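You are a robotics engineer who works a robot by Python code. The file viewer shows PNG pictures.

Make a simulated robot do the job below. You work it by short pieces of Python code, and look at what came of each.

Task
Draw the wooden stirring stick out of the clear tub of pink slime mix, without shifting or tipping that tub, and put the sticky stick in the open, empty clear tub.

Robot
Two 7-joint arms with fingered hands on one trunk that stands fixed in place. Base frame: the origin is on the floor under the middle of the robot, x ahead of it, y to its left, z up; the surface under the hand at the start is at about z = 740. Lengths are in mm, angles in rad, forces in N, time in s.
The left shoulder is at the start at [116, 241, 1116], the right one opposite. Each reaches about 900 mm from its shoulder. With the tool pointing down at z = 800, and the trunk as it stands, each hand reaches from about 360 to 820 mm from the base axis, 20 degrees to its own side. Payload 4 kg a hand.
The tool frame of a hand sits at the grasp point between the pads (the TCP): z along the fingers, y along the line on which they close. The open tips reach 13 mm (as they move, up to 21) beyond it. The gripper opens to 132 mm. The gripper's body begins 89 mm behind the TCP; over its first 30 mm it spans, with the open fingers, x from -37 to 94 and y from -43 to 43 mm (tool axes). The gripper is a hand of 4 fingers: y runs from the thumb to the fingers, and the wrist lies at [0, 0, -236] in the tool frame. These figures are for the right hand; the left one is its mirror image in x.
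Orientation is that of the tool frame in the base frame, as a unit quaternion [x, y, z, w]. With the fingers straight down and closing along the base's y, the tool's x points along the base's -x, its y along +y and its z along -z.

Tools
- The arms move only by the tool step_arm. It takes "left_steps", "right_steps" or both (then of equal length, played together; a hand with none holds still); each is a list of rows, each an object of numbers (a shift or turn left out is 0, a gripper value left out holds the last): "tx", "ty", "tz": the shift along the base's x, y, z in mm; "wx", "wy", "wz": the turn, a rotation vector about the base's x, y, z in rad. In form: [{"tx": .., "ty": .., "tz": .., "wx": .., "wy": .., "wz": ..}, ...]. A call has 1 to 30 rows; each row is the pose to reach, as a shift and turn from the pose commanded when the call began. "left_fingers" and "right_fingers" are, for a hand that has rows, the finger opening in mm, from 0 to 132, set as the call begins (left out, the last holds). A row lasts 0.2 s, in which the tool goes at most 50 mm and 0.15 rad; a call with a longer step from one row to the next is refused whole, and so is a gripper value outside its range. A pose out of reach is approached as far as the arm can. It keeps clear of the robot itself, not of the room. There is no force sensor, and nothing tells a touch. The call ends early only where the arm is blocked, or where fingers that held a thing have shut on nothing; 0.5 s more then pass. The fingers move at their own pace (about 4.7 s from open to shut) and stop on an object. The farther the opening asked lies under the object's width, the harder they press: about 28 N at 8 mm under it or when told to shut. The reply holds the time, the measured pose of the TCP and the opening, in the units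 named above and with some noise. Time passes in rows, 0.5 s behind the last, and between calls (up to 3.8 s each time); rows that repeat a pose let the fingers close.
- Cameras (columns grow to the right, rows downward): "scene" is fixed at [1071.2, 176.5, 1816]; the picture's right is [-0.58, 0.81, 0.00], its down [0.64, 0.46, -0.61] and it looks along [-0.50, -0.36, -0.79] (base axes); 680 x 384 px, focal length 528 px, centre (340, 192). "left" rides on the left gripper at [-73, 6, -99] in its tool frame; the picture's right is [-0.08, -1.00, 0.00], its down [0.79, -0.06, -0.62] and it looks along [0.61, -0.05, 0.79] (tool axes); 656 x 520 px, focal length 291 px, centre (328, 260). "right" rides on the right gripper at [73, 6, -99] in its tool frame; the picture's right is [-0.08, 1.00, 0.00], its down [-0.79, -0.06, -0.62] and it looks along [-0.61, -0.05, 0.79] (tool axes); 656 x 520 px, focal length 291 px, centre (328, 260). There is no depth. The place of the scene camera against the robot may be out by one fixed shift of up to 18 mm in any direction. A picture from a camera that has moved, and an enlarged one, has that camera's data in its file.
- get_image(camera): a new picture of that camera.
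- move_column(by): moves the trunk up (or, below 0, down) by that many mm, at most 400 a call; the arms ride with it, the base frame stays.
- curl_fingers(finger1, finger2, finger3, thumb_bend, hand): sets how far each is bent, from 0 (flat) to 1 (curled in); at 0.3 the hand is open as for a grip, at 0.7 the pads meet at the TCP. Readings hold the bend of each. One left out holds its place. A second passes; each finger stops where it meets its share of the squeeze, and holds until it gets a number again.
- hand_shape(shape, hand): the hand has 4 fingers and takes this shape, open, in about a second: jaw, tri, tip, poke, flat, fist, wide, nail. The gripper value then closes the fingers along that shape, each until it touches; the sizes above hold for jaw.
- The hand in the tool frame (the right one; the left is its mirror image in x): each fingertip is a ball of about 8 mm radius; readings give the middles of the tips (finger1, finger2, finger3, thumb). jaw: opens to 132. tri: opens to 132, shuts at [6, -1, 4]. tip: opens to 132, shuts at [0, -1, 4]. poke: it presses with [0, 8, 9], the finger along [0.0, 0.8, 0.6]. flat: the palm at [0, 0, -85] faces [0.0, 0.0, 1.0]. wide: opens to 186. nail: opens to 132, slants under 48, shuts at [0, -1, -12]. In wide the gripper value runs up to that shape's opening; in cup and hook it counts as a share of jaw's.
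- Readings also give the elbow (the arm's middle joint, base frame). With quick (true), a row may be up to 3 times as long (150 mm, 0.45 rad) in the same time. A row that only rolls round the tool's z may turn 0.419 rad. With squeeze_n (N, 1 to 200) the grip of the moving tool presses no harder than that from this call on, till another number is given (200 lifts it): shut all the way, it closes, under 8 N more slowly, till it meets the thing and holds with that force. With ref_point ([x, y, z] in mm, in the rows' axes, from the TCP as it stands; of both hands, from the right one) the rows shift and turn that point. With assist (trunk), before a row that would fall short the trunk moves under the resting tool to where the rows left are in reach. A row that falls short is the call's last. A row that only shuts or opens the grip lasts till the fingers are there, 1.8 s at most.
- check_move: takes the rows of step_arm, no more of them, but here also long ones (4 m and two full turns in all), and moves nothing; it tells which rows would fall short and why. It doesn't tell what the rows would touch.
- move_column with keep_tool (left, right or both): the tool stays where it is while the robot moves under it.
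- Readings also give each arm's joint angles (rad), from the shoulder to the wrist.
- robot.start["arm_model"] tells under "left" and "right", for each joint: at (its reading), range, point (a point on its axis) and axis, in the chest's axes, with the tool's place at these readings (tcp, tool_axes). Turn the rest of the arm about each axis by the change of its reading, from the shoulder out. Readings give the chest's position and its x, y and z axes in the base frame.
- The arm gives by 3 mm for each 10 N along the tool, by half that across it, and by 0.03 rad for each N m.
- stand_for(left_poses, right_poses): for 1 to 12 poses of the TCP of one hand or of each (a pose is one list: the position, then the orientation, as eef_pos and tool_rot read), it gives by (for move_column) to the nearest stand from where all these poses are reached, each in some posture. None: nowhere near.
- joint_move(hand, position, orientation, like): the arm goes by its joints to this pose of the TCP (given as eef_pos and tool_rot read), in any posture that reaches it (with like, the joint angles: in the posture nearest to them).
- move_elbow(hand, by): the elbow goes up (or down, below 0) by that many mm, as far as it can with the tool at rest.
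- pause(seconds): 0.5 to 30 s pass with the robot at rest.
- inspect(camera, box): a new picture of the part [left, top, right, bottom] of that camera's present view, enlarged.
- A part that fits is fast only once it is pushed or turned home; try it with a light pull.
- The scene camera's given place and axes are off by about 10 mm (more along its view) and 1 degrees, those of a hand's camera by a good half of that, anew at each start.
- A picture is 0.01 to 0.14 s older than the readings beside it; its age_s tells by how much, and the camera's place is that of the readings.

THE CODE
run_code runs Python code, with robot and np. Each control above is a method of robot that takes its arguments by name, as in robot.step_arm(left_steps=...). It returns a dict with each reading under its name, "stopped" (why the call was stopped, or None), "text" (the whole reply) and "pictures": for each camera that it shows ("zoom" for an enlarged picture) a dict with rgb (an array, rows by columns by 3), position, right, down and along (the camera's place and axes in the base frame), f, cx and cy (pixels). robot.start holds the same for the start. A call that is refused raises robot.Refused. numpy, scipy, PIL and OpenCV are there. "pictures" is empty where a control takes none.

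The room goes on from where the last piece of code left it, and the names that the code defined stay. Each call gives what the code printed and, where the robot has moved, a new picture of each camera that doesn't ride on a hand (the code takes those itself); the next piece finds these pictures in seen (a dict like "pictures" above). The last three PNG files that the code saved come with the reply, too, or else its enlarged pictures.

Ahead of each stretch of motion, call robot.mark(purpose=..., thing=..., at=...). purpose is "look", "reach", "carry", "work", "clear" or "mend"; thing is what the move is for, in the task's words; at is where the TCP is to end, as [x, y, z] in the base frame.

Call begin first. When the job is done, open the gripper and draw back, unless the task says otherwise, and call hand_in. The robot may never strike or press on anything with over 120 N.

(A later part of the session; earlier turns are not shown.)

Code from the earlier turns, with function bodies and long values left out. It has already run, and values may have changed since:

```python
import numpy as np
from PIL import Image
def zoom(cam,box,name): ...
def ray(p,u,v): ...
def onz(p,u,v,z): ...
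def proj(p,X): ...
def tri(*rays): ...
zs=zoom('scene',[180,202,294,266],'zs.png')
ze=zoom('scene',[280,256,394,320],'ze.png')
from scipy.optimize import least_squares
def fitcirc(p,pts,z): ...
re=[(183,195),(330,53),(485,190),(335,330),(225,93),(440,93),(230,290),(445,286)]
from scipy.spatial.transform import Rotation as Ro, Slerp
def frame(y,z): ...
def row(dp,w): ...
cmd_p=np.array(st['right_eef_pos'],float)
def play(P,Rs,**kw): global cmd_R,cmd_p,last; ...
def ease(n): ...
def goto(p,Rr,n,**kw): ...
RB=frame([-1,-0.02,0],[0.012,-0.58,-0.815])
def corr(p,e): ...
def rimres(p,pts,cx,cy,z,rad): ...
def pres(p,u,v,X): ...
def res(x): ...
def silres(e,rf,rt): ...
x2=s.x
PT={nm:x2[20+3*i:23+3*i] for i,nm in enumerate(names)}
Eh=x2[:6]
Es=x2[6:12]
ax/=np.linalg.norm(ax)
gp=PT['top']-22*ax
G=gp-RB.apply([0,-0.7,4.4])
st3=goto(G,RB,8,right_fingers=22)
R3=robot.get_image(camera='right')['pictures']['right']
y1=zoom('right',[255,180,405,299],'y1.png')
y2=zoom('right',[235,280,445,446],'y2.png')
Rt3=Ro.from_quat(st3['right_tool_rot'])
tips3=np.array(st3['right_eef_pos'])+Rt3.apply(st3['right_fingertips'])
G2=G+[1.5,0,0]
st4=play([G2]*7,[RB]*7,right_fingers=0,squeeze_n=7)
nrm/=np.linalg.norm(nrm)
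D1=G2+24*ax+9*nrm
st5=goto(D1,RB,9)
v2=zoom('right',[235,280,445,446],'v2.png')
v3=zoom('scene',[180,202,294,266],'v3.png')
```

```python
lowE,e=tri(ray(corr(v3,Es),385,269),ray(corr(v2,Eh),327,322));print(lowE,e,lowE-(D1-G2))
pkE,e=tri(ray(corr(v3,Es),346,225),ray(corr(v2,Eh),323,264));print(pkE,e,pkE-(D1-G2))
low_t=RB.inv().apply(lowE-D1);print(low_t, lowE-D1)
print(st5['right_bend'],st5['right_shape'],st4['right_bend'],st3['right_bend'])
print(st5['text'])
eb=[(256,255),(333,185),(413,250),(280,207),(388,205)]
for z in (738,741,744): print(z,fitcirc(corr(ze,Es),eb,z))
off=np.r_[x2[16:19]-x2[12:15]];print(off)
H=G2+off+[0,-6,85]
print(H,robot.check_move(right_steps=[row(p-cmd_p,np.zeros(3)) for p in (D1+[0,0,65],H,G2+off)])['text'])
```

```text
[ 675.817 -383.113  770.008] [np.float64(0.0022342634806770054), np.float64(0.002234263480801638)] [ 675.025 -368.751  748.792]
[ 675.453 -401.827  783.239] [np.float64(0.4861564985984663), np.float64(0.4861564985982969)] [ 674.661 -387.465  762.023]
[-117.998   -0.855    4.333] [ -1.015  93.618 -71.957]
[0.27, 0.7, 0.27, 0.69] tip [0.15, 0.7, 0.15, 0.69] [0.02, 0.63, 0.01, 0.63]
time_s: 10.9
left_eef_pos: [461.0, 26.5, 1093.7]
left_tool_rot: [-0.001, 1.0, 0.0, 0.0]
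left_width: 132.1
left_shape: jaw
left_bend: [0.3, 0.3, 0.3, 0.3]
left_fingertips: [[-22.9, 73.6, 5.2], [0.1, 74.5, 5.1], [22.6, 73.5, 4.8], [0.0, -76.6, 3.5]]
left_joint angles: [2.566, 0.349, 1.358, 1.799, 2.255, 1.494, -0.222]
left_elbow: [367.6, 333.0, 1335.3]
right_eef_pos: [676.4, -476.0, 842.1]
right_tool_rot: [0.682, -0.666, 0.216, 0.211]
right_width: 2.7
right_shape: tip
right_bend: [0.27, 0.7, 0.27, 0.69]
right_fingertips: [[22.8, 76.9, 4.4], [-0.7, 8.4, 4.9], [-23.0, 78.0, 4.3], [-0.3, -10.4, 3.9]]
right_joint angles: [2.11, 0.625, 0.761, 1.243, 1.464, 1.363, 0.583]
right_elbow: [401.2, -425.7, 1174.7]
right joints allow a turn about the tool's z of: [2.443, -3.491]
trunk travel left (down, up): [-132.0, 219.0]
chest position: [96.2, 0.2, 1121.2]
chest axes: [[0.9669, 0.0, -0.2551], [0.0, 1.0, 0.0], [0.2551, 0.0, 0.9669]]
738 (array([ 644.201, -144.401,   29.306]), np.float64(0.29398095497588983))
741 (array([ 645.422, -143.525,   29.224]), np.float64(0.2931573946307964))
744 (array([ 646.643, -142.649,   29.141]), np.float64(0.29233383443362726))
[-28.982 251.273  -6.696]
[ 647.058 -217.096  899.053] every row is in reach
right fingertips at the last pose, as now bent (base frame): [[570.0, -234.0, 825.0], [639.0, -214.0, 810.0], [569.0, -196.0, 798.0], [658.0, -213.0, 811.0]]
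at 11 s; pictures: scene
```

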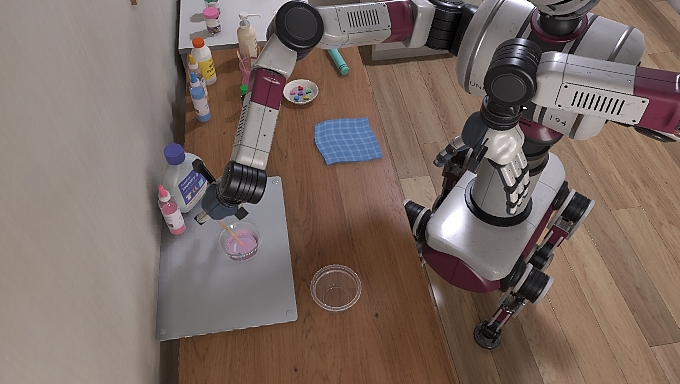

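```python
E1=D1+off+[0,0,2]
cp=np.array([D1,D1+[0,-14,70],D1+[0,-5,85],E1+[10,-90,85],E1+[0,-10,55],E1])
from math import comb
def bez(cp,t):
    n=len(cp)-1;t=np.asarray(t)[:,None];return sum(comb(n,i)*t**i*(1-t)**(n-i)*cp[i] for i in range(n+1))
N=23;t=np.arange(1,N+1)/N;tt=0.45*t+0.55*ease(N)
P=bez(cp,tt)
th=np.linspace(0,2*np.pi,120)
def ring(cx,cy,z,r):return np.stack([cx+r*np.cos(th),cy+r*np.sin(th),np.full_like(th,z)],1)
rings=np.vstack([ring(*x2[12:14],801,r) for r in(47,54)]+[ring(*x2[16:18],795,r) for r in(47,54)])
sv=np.linspace(0,1,40)[:,None]*(lowE-D1)+[0,-1,-2]
cl=[np.min(np.linalg.norm((p+sv)[:,None]-rings[None],axis=2)) for p in P]
stp=np.linalg.norm(np.diff(np.vstack([D1,P]),axis=0),axis=1)
print(np.c_[P,cl,stp])
assert min(cl)>8 and stp.max()<40
robot.mark(purpose='carry',thing='sticky stick to the empty clear tub',at=(G2+off).tolist())
st6=play(P,[RB]*N);print(st6['right_bend'],st6['time_s'])
R4=robot.get_image(camera='right')['pictures']['right'];Image.fromarray(R4['rgb']).save('r4.png')
u2=zoom('right',[225,280,455,462],'u2.png')
u3=zoom('scene',[280,256,394,320],'u3.png')
```

```text
[[ 676.83  -478.18   849.596   15.386    7.767]
 [ 676.809 -479.533  858.395   21.509    8.903]
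 [ 676.73  -480.286  867.77    28.474    9.405]
 [ 676.535 -479.798  877.163   36.236    9.408]
 [ 676.15  -477.351  886.084   36.403    9.259]
 [ 675.498 -472.245  894.124   35.323    9.547]
 [ 674.509 -463.905  900.961   33.678   10.829]
 [ 673.138 -451.986  906.359   32.8     13.157]
 [ 671.369 -436.446  910.162   35.226   16.096]
 [ 669.227 -417.587  912.284   41.479   19.098]
 [ 666.777 -396.04   912.699   54.177   21.69 ]
 [ 664.117 -372.705  911.435   67.513   23.52 ]
 [ 661.366 -348.656  908.565   69.915   24.376]
 [ 658.658 -325.018  904.208   48.868   24.188]
 [ 656.117 -302.845  898.525   31.775   23.03 ]
 [ 653.852 -283.009  891.718   22.803   21.094]
 [ 651.939 -266.117  884.03    23.175   18.657]
 [ 650.421 -252.475  875.744   25.064   16.033]
 [ 649.301 -242.085  867.179   24.732   13.512]
 [ 648.549 -234.686  858.681   22.556   11.293]
 [ 648.107 -229.827  850.615   19.128    9.427]
 [ 647.901 -226.946  843.355   15.176    7.813]
 [ 647.85  -225.458  837.269   11.229    6.265]]
stopped None cmd [ 647.85  -225.458  837.269] meas [647.7, -224.6, 838.2] rot err [0.001 0.001 0.002] w 2.8
tips [[22.8, 76.9, 4.4], [0.3, 9.2, 6.1], [-23.0, 78.0, 4.3], [0.5, -11.2, 3.3]] q [2.072, 0.216, 0.881, 1.328, 1.634, 1.546, 0.991] elbow [453.4, -291.7, 1179.9]
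[0.27, 0.69, 0.27, 0.69] 16.0
at 16 s; pictures: scene, r4.png, u2.png, u3.png
```

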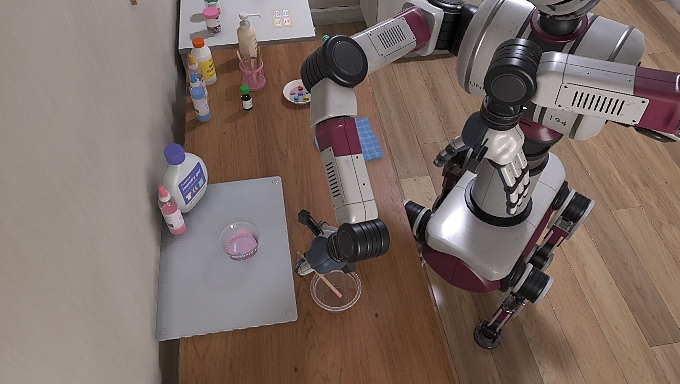

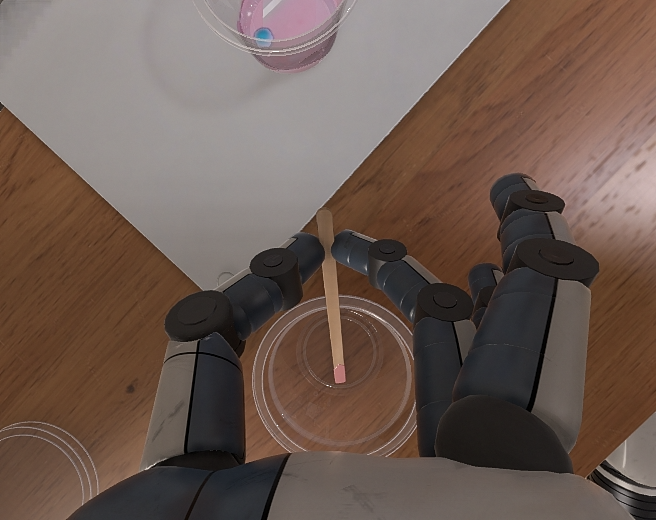

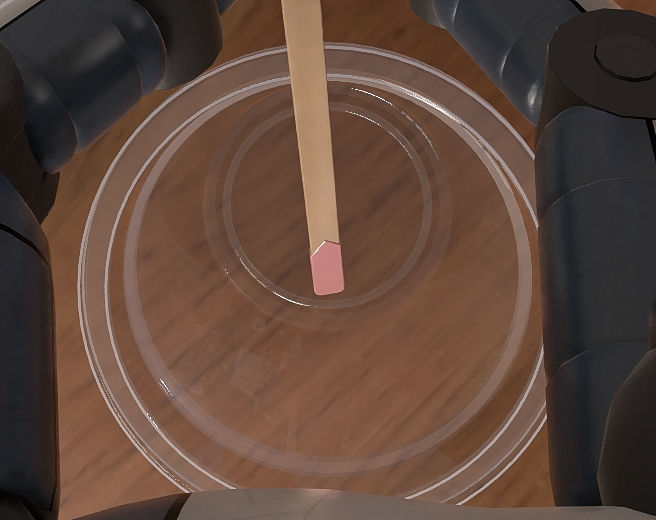

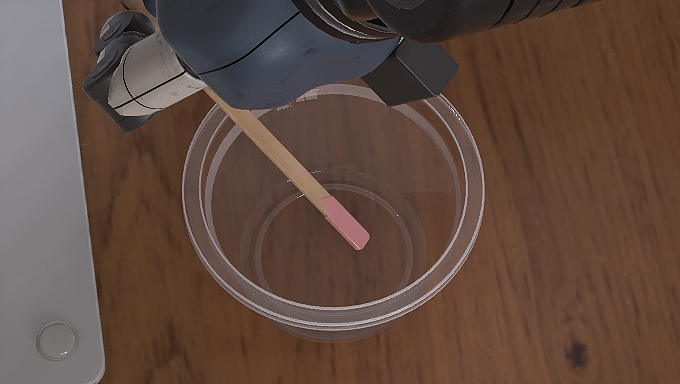

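```python
lo2,e=tri(ray(corr(u3,Es),364,243),ray(corr(u2,Eh),329,294));print(lo2,e,lo2-E1,lo2-st6['right_eef_pos'])
pk2,e=tri(ray(corr(u3,Es),323,198),ray(corr(u2,Eh),325,240));print(pk2,e)
ru=[(335,43),(78,290),(100,195),(160,110),(240,58),(440,70),(520,145),(100,400),(160,480),(510,460)]
s3=least_squares(lambda e:np.r_[rimres(corr(ze,Es),re,*e),rimres(corr(u2,Eh),ru,*e)],x2[16:20]);print(s3.x,s3.fun)
ub=[(222,205),(327,101),(433,205),(327,310),(252,277),(400,133)]
s4=least_squares(lambda e:np.r_[rimres(corr(ze,Es),eb,*e),rimres(corr(u2,Eh),ub,*e)],[644,-144,740,29]);print(s4.x,s4.fun)
ri=[(335,76),(105,285),(170,133),(480,135),(140,410),(490,440)]
rie=[(201,190),(330,68),(467,185),(335,307)]
s5=least_squares(lambda e:np.r_[rimres(corr(ze,Es),rie,*e),rimres(corr(u2,Eh),ri,*e)],x2[16:20]);print(s5.x,s5.fun)
o1=zoom('right',[0,400,150,519],'o1.png')
o2=zoom('scene',[180,202,294,266],'o2.png')
o3=zoom('right',[255,180,405,299],'o3.png')
```

```text
[ 644.882 -131.141  765.043] [np.float64(0.2358713595251987), np.float64(0.23587135952541052)] [ -2.968  94.317 -72.227] [ -2.818  93.459 -73.157]
[ 644.833 -150.063  778.214] [np.float64(0.5289976505688601), np.float64(0.5289976505689297)]
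[ 645.478 -144.379  794.291   54.621] [-0.687  0.584 -0.229  0.662  0.587  0.169 -0.524  0.402  0.719 -0.391
 -0.918 -0.569  0.467  0.729 -1.139  0.507  0.813 -1.181]
[ 644.947 -144.036  738.314   29.794] [-0.501  0.454 -0.285 -0.424 -0.041  0.288  0.527  0.084  0.05   0.03
 -0.18 ]
[ 645.408 -145.026  795.235   47.877] [-0.9    0.006  0.53  -0.371 -0.123  0.158  0.64   0.362  0.392 -0.694]
at 16 s; pictures: o1.png, o2.png, o3.png
```

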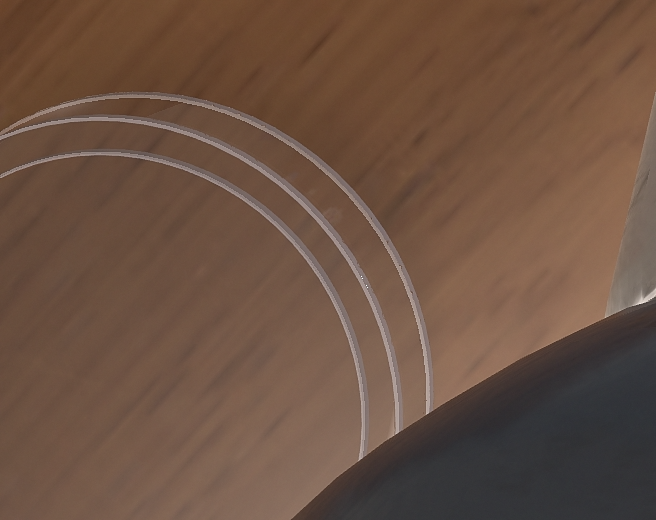

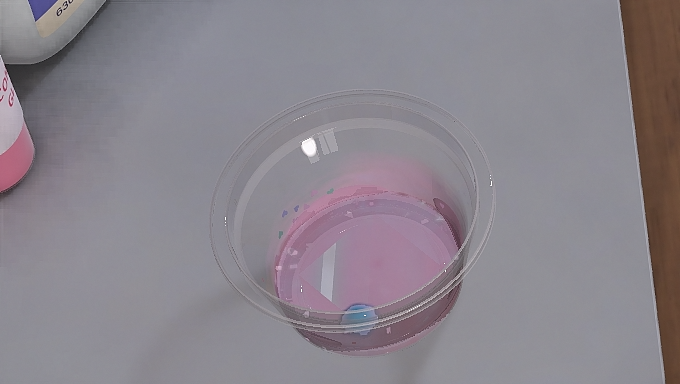

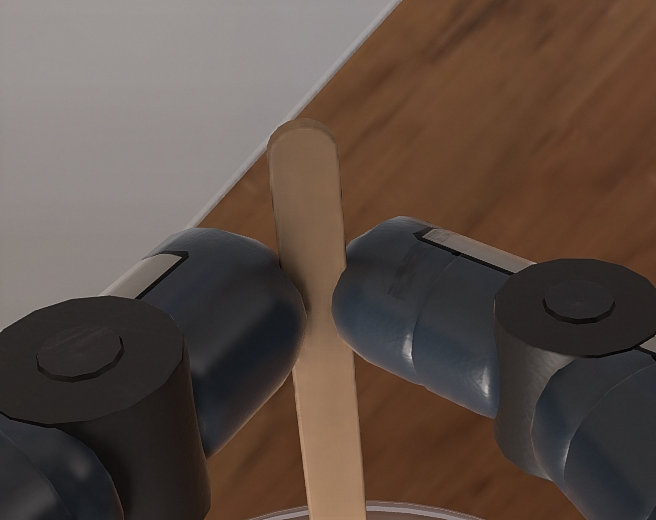

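```python
F=E1+[-0.3,13.5,-20]
robot.mark(purpose='carry',thing='sticky stick into the empty clear tub',at=F.tolist())
st7=goto(F,RB,6)
t2=zoom('right',[225,280,455,462],'t2.png')
t3=zoom('scene',[280,256,394,320],'t3.png')
```

```text
stopped None cmd [ 647.55  -211.958  817.269] meas [646.9, -211.1, 818.5] rot err [0.001 0.001 0.002] w 1.2
tips [[22.8, 76.9, 4.4], [0.3, 9.2, 6.1], [-23.0, 78.0, 4.3], [0.1, -11.0, 4.0]] q [2.028, 0.176, 0.878, 1.288, 1.628, 1.532, 1.007] elbow [454.9, -278.5, 1164.6]
at 17 s; pictures: scene, t2.png, t3.png
```

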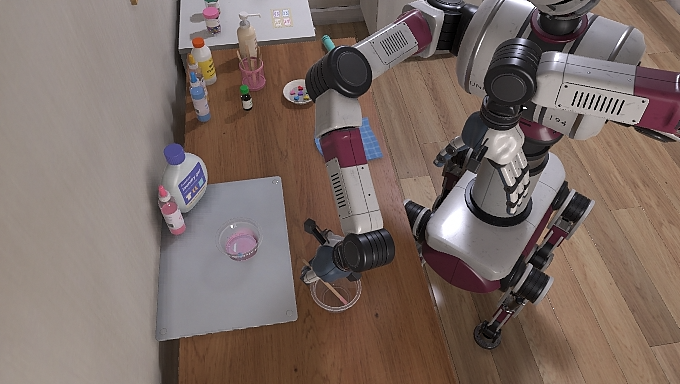

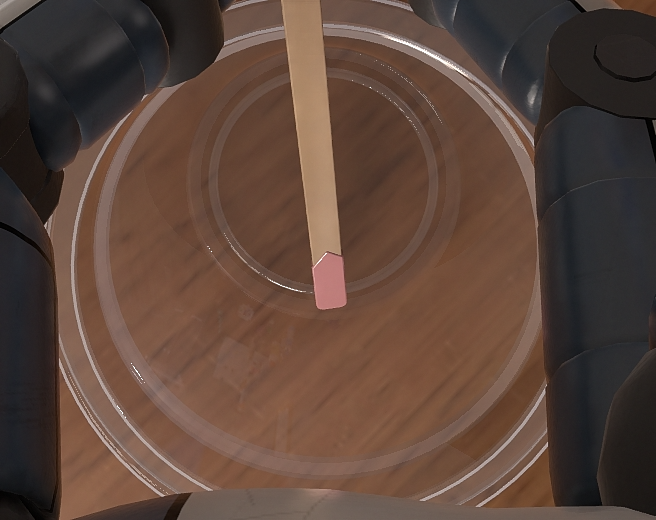

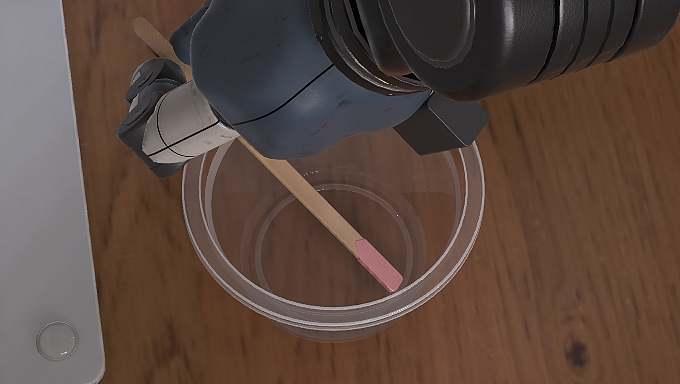

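```python
print(tri(ray(corr(t3,Es),398,285),ray(corr(t2,Eh),331,308)))
OUT=F+[-30,-10,150]
robot.mark(purpose='clear',thing='sticky stick in the empty clear tub',at=OUT.tolist())
st8=play([F]*4,[RB]*4,right_fingers=34,squeeze_n=200)
k1=zoom('right',[215,180,465,460],'k1.png')
k3=zoom('scene',[280,256,394,320],'k3.png')
```

```text
(array([ 643.855, -116.362,  746.932]), [np.float64(0.3636801404908828), np.float64(0.36368014049073755)])
stopped None cmd [ 647.55  -211.958  817.269] meas [646.9, -211.3, 818.8] rot err [ 0.004 -0.001  0.004] w 31.2
tips [[22.3, 100.9, -10.2], [-0.2, 24.4, 5.3], [-23.1, 103.4, -12.4], [0.1, -25.7, 4.2]] q [2.028, 0.176, 0.88, 1.29, 1.628, 1.532, 1.007] elbow [454.0, -279.8, 1166.8]
at 19 s; pictures: scene, k1.png, k3.png
```

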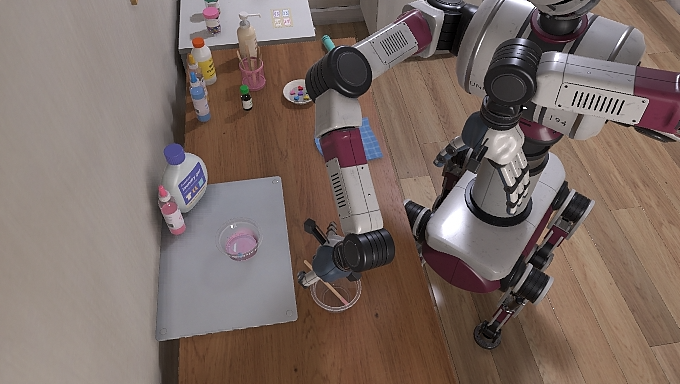

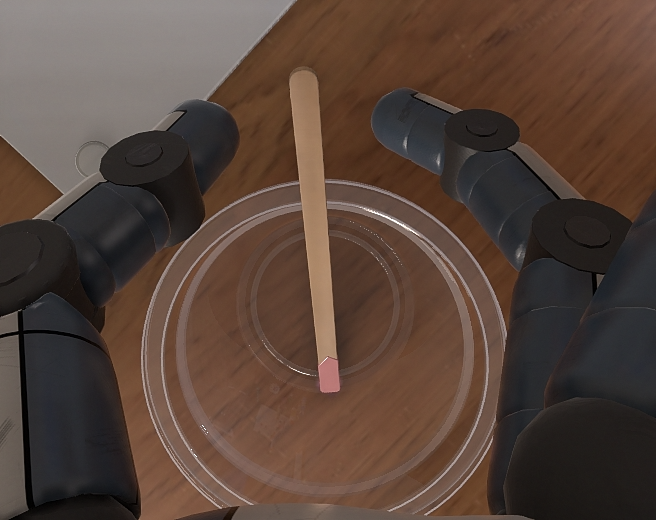

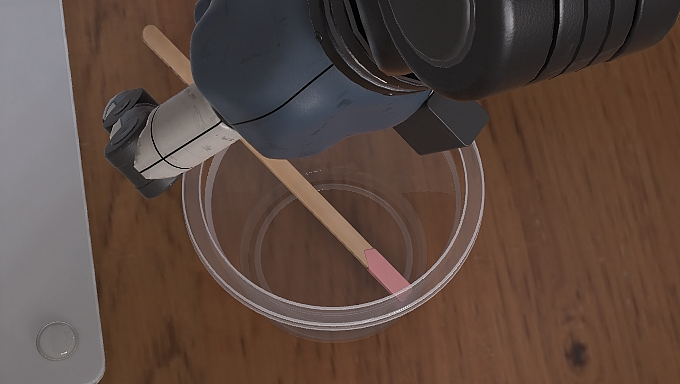

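```python
OUT=F+[-35,-15,175]
robot.mark(purpose='clear',thing='sticky stick in the empty clear tub',at=OUT.tolist())
P=bez(np.array([F,F+[0,12,80],OUT]),ease(11))
st9=play(P,[RB]*11,right_fingers=100)
f1=zoom('scene',[272,246,400,318],'f1.png')
f2=zoom('scene',[180,202,294,266],'f2.png')
Rf=robot.get_image(camera='right')['pictures']['right'];Image.fromarray(Rf['rgb']).save('rf.png')
import cv2
g=lambda p:cv2.cvtColor(p['rgb'],cv2.COLOR_RGB2GRAY).astype(np.float32)[80:365,200:505]
print('slime tub shift px (0.4 mm each)',cv2.phaseCorrelate(g(zs),g(f2),cv2.createHanningWindow((305,285),cv2.CV_32F)))
```

```text
stopped None cmd [ 612.55  -226.958  992.269] meas [612.6, -227.4, 992.1] rot err [ 0.004 -0.001  0.004] w 97.9
tips [[23.3, 101.6, -10.7], [0.1, 57.7, 4.9], [-23.1, 103.4, -12.4], [0.7, -60.0, 4.0]] q [2.368, 0.312, 0.972, 1.517, 1.777, 1.742, 0.955] elbow [409.3, -322.7, 1269.6]
slime tub shift px (0.4 mm each) ((0.07507945389636461, 0.08699730443092335), 0.6819644971026315)
at 22 s; pictures: scene, f1.png, f2.png, rf.png
```

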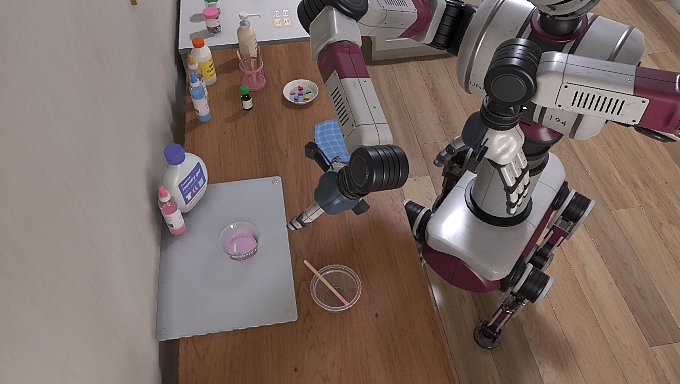

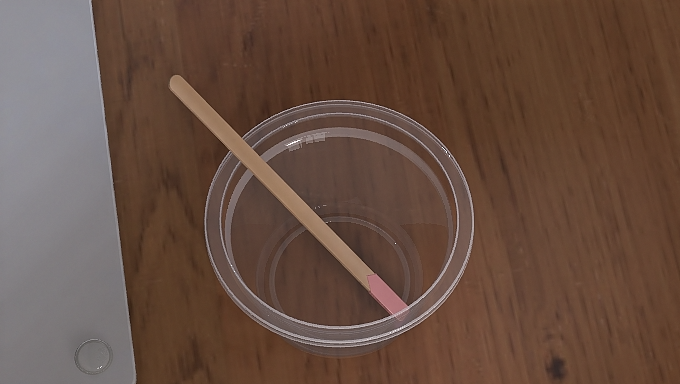

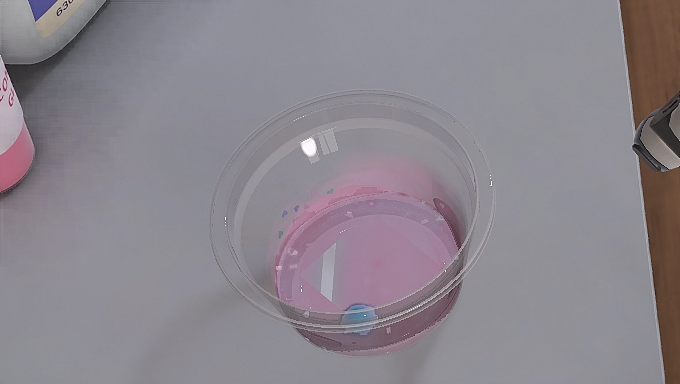

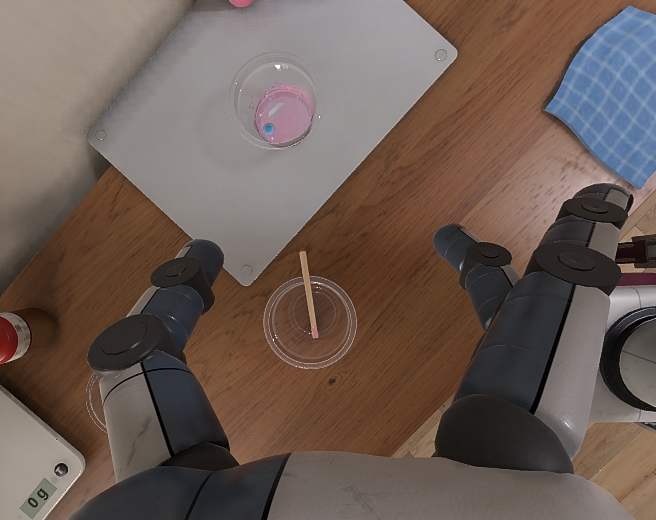

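Request:
hand_in()

```text
Handed in.
```

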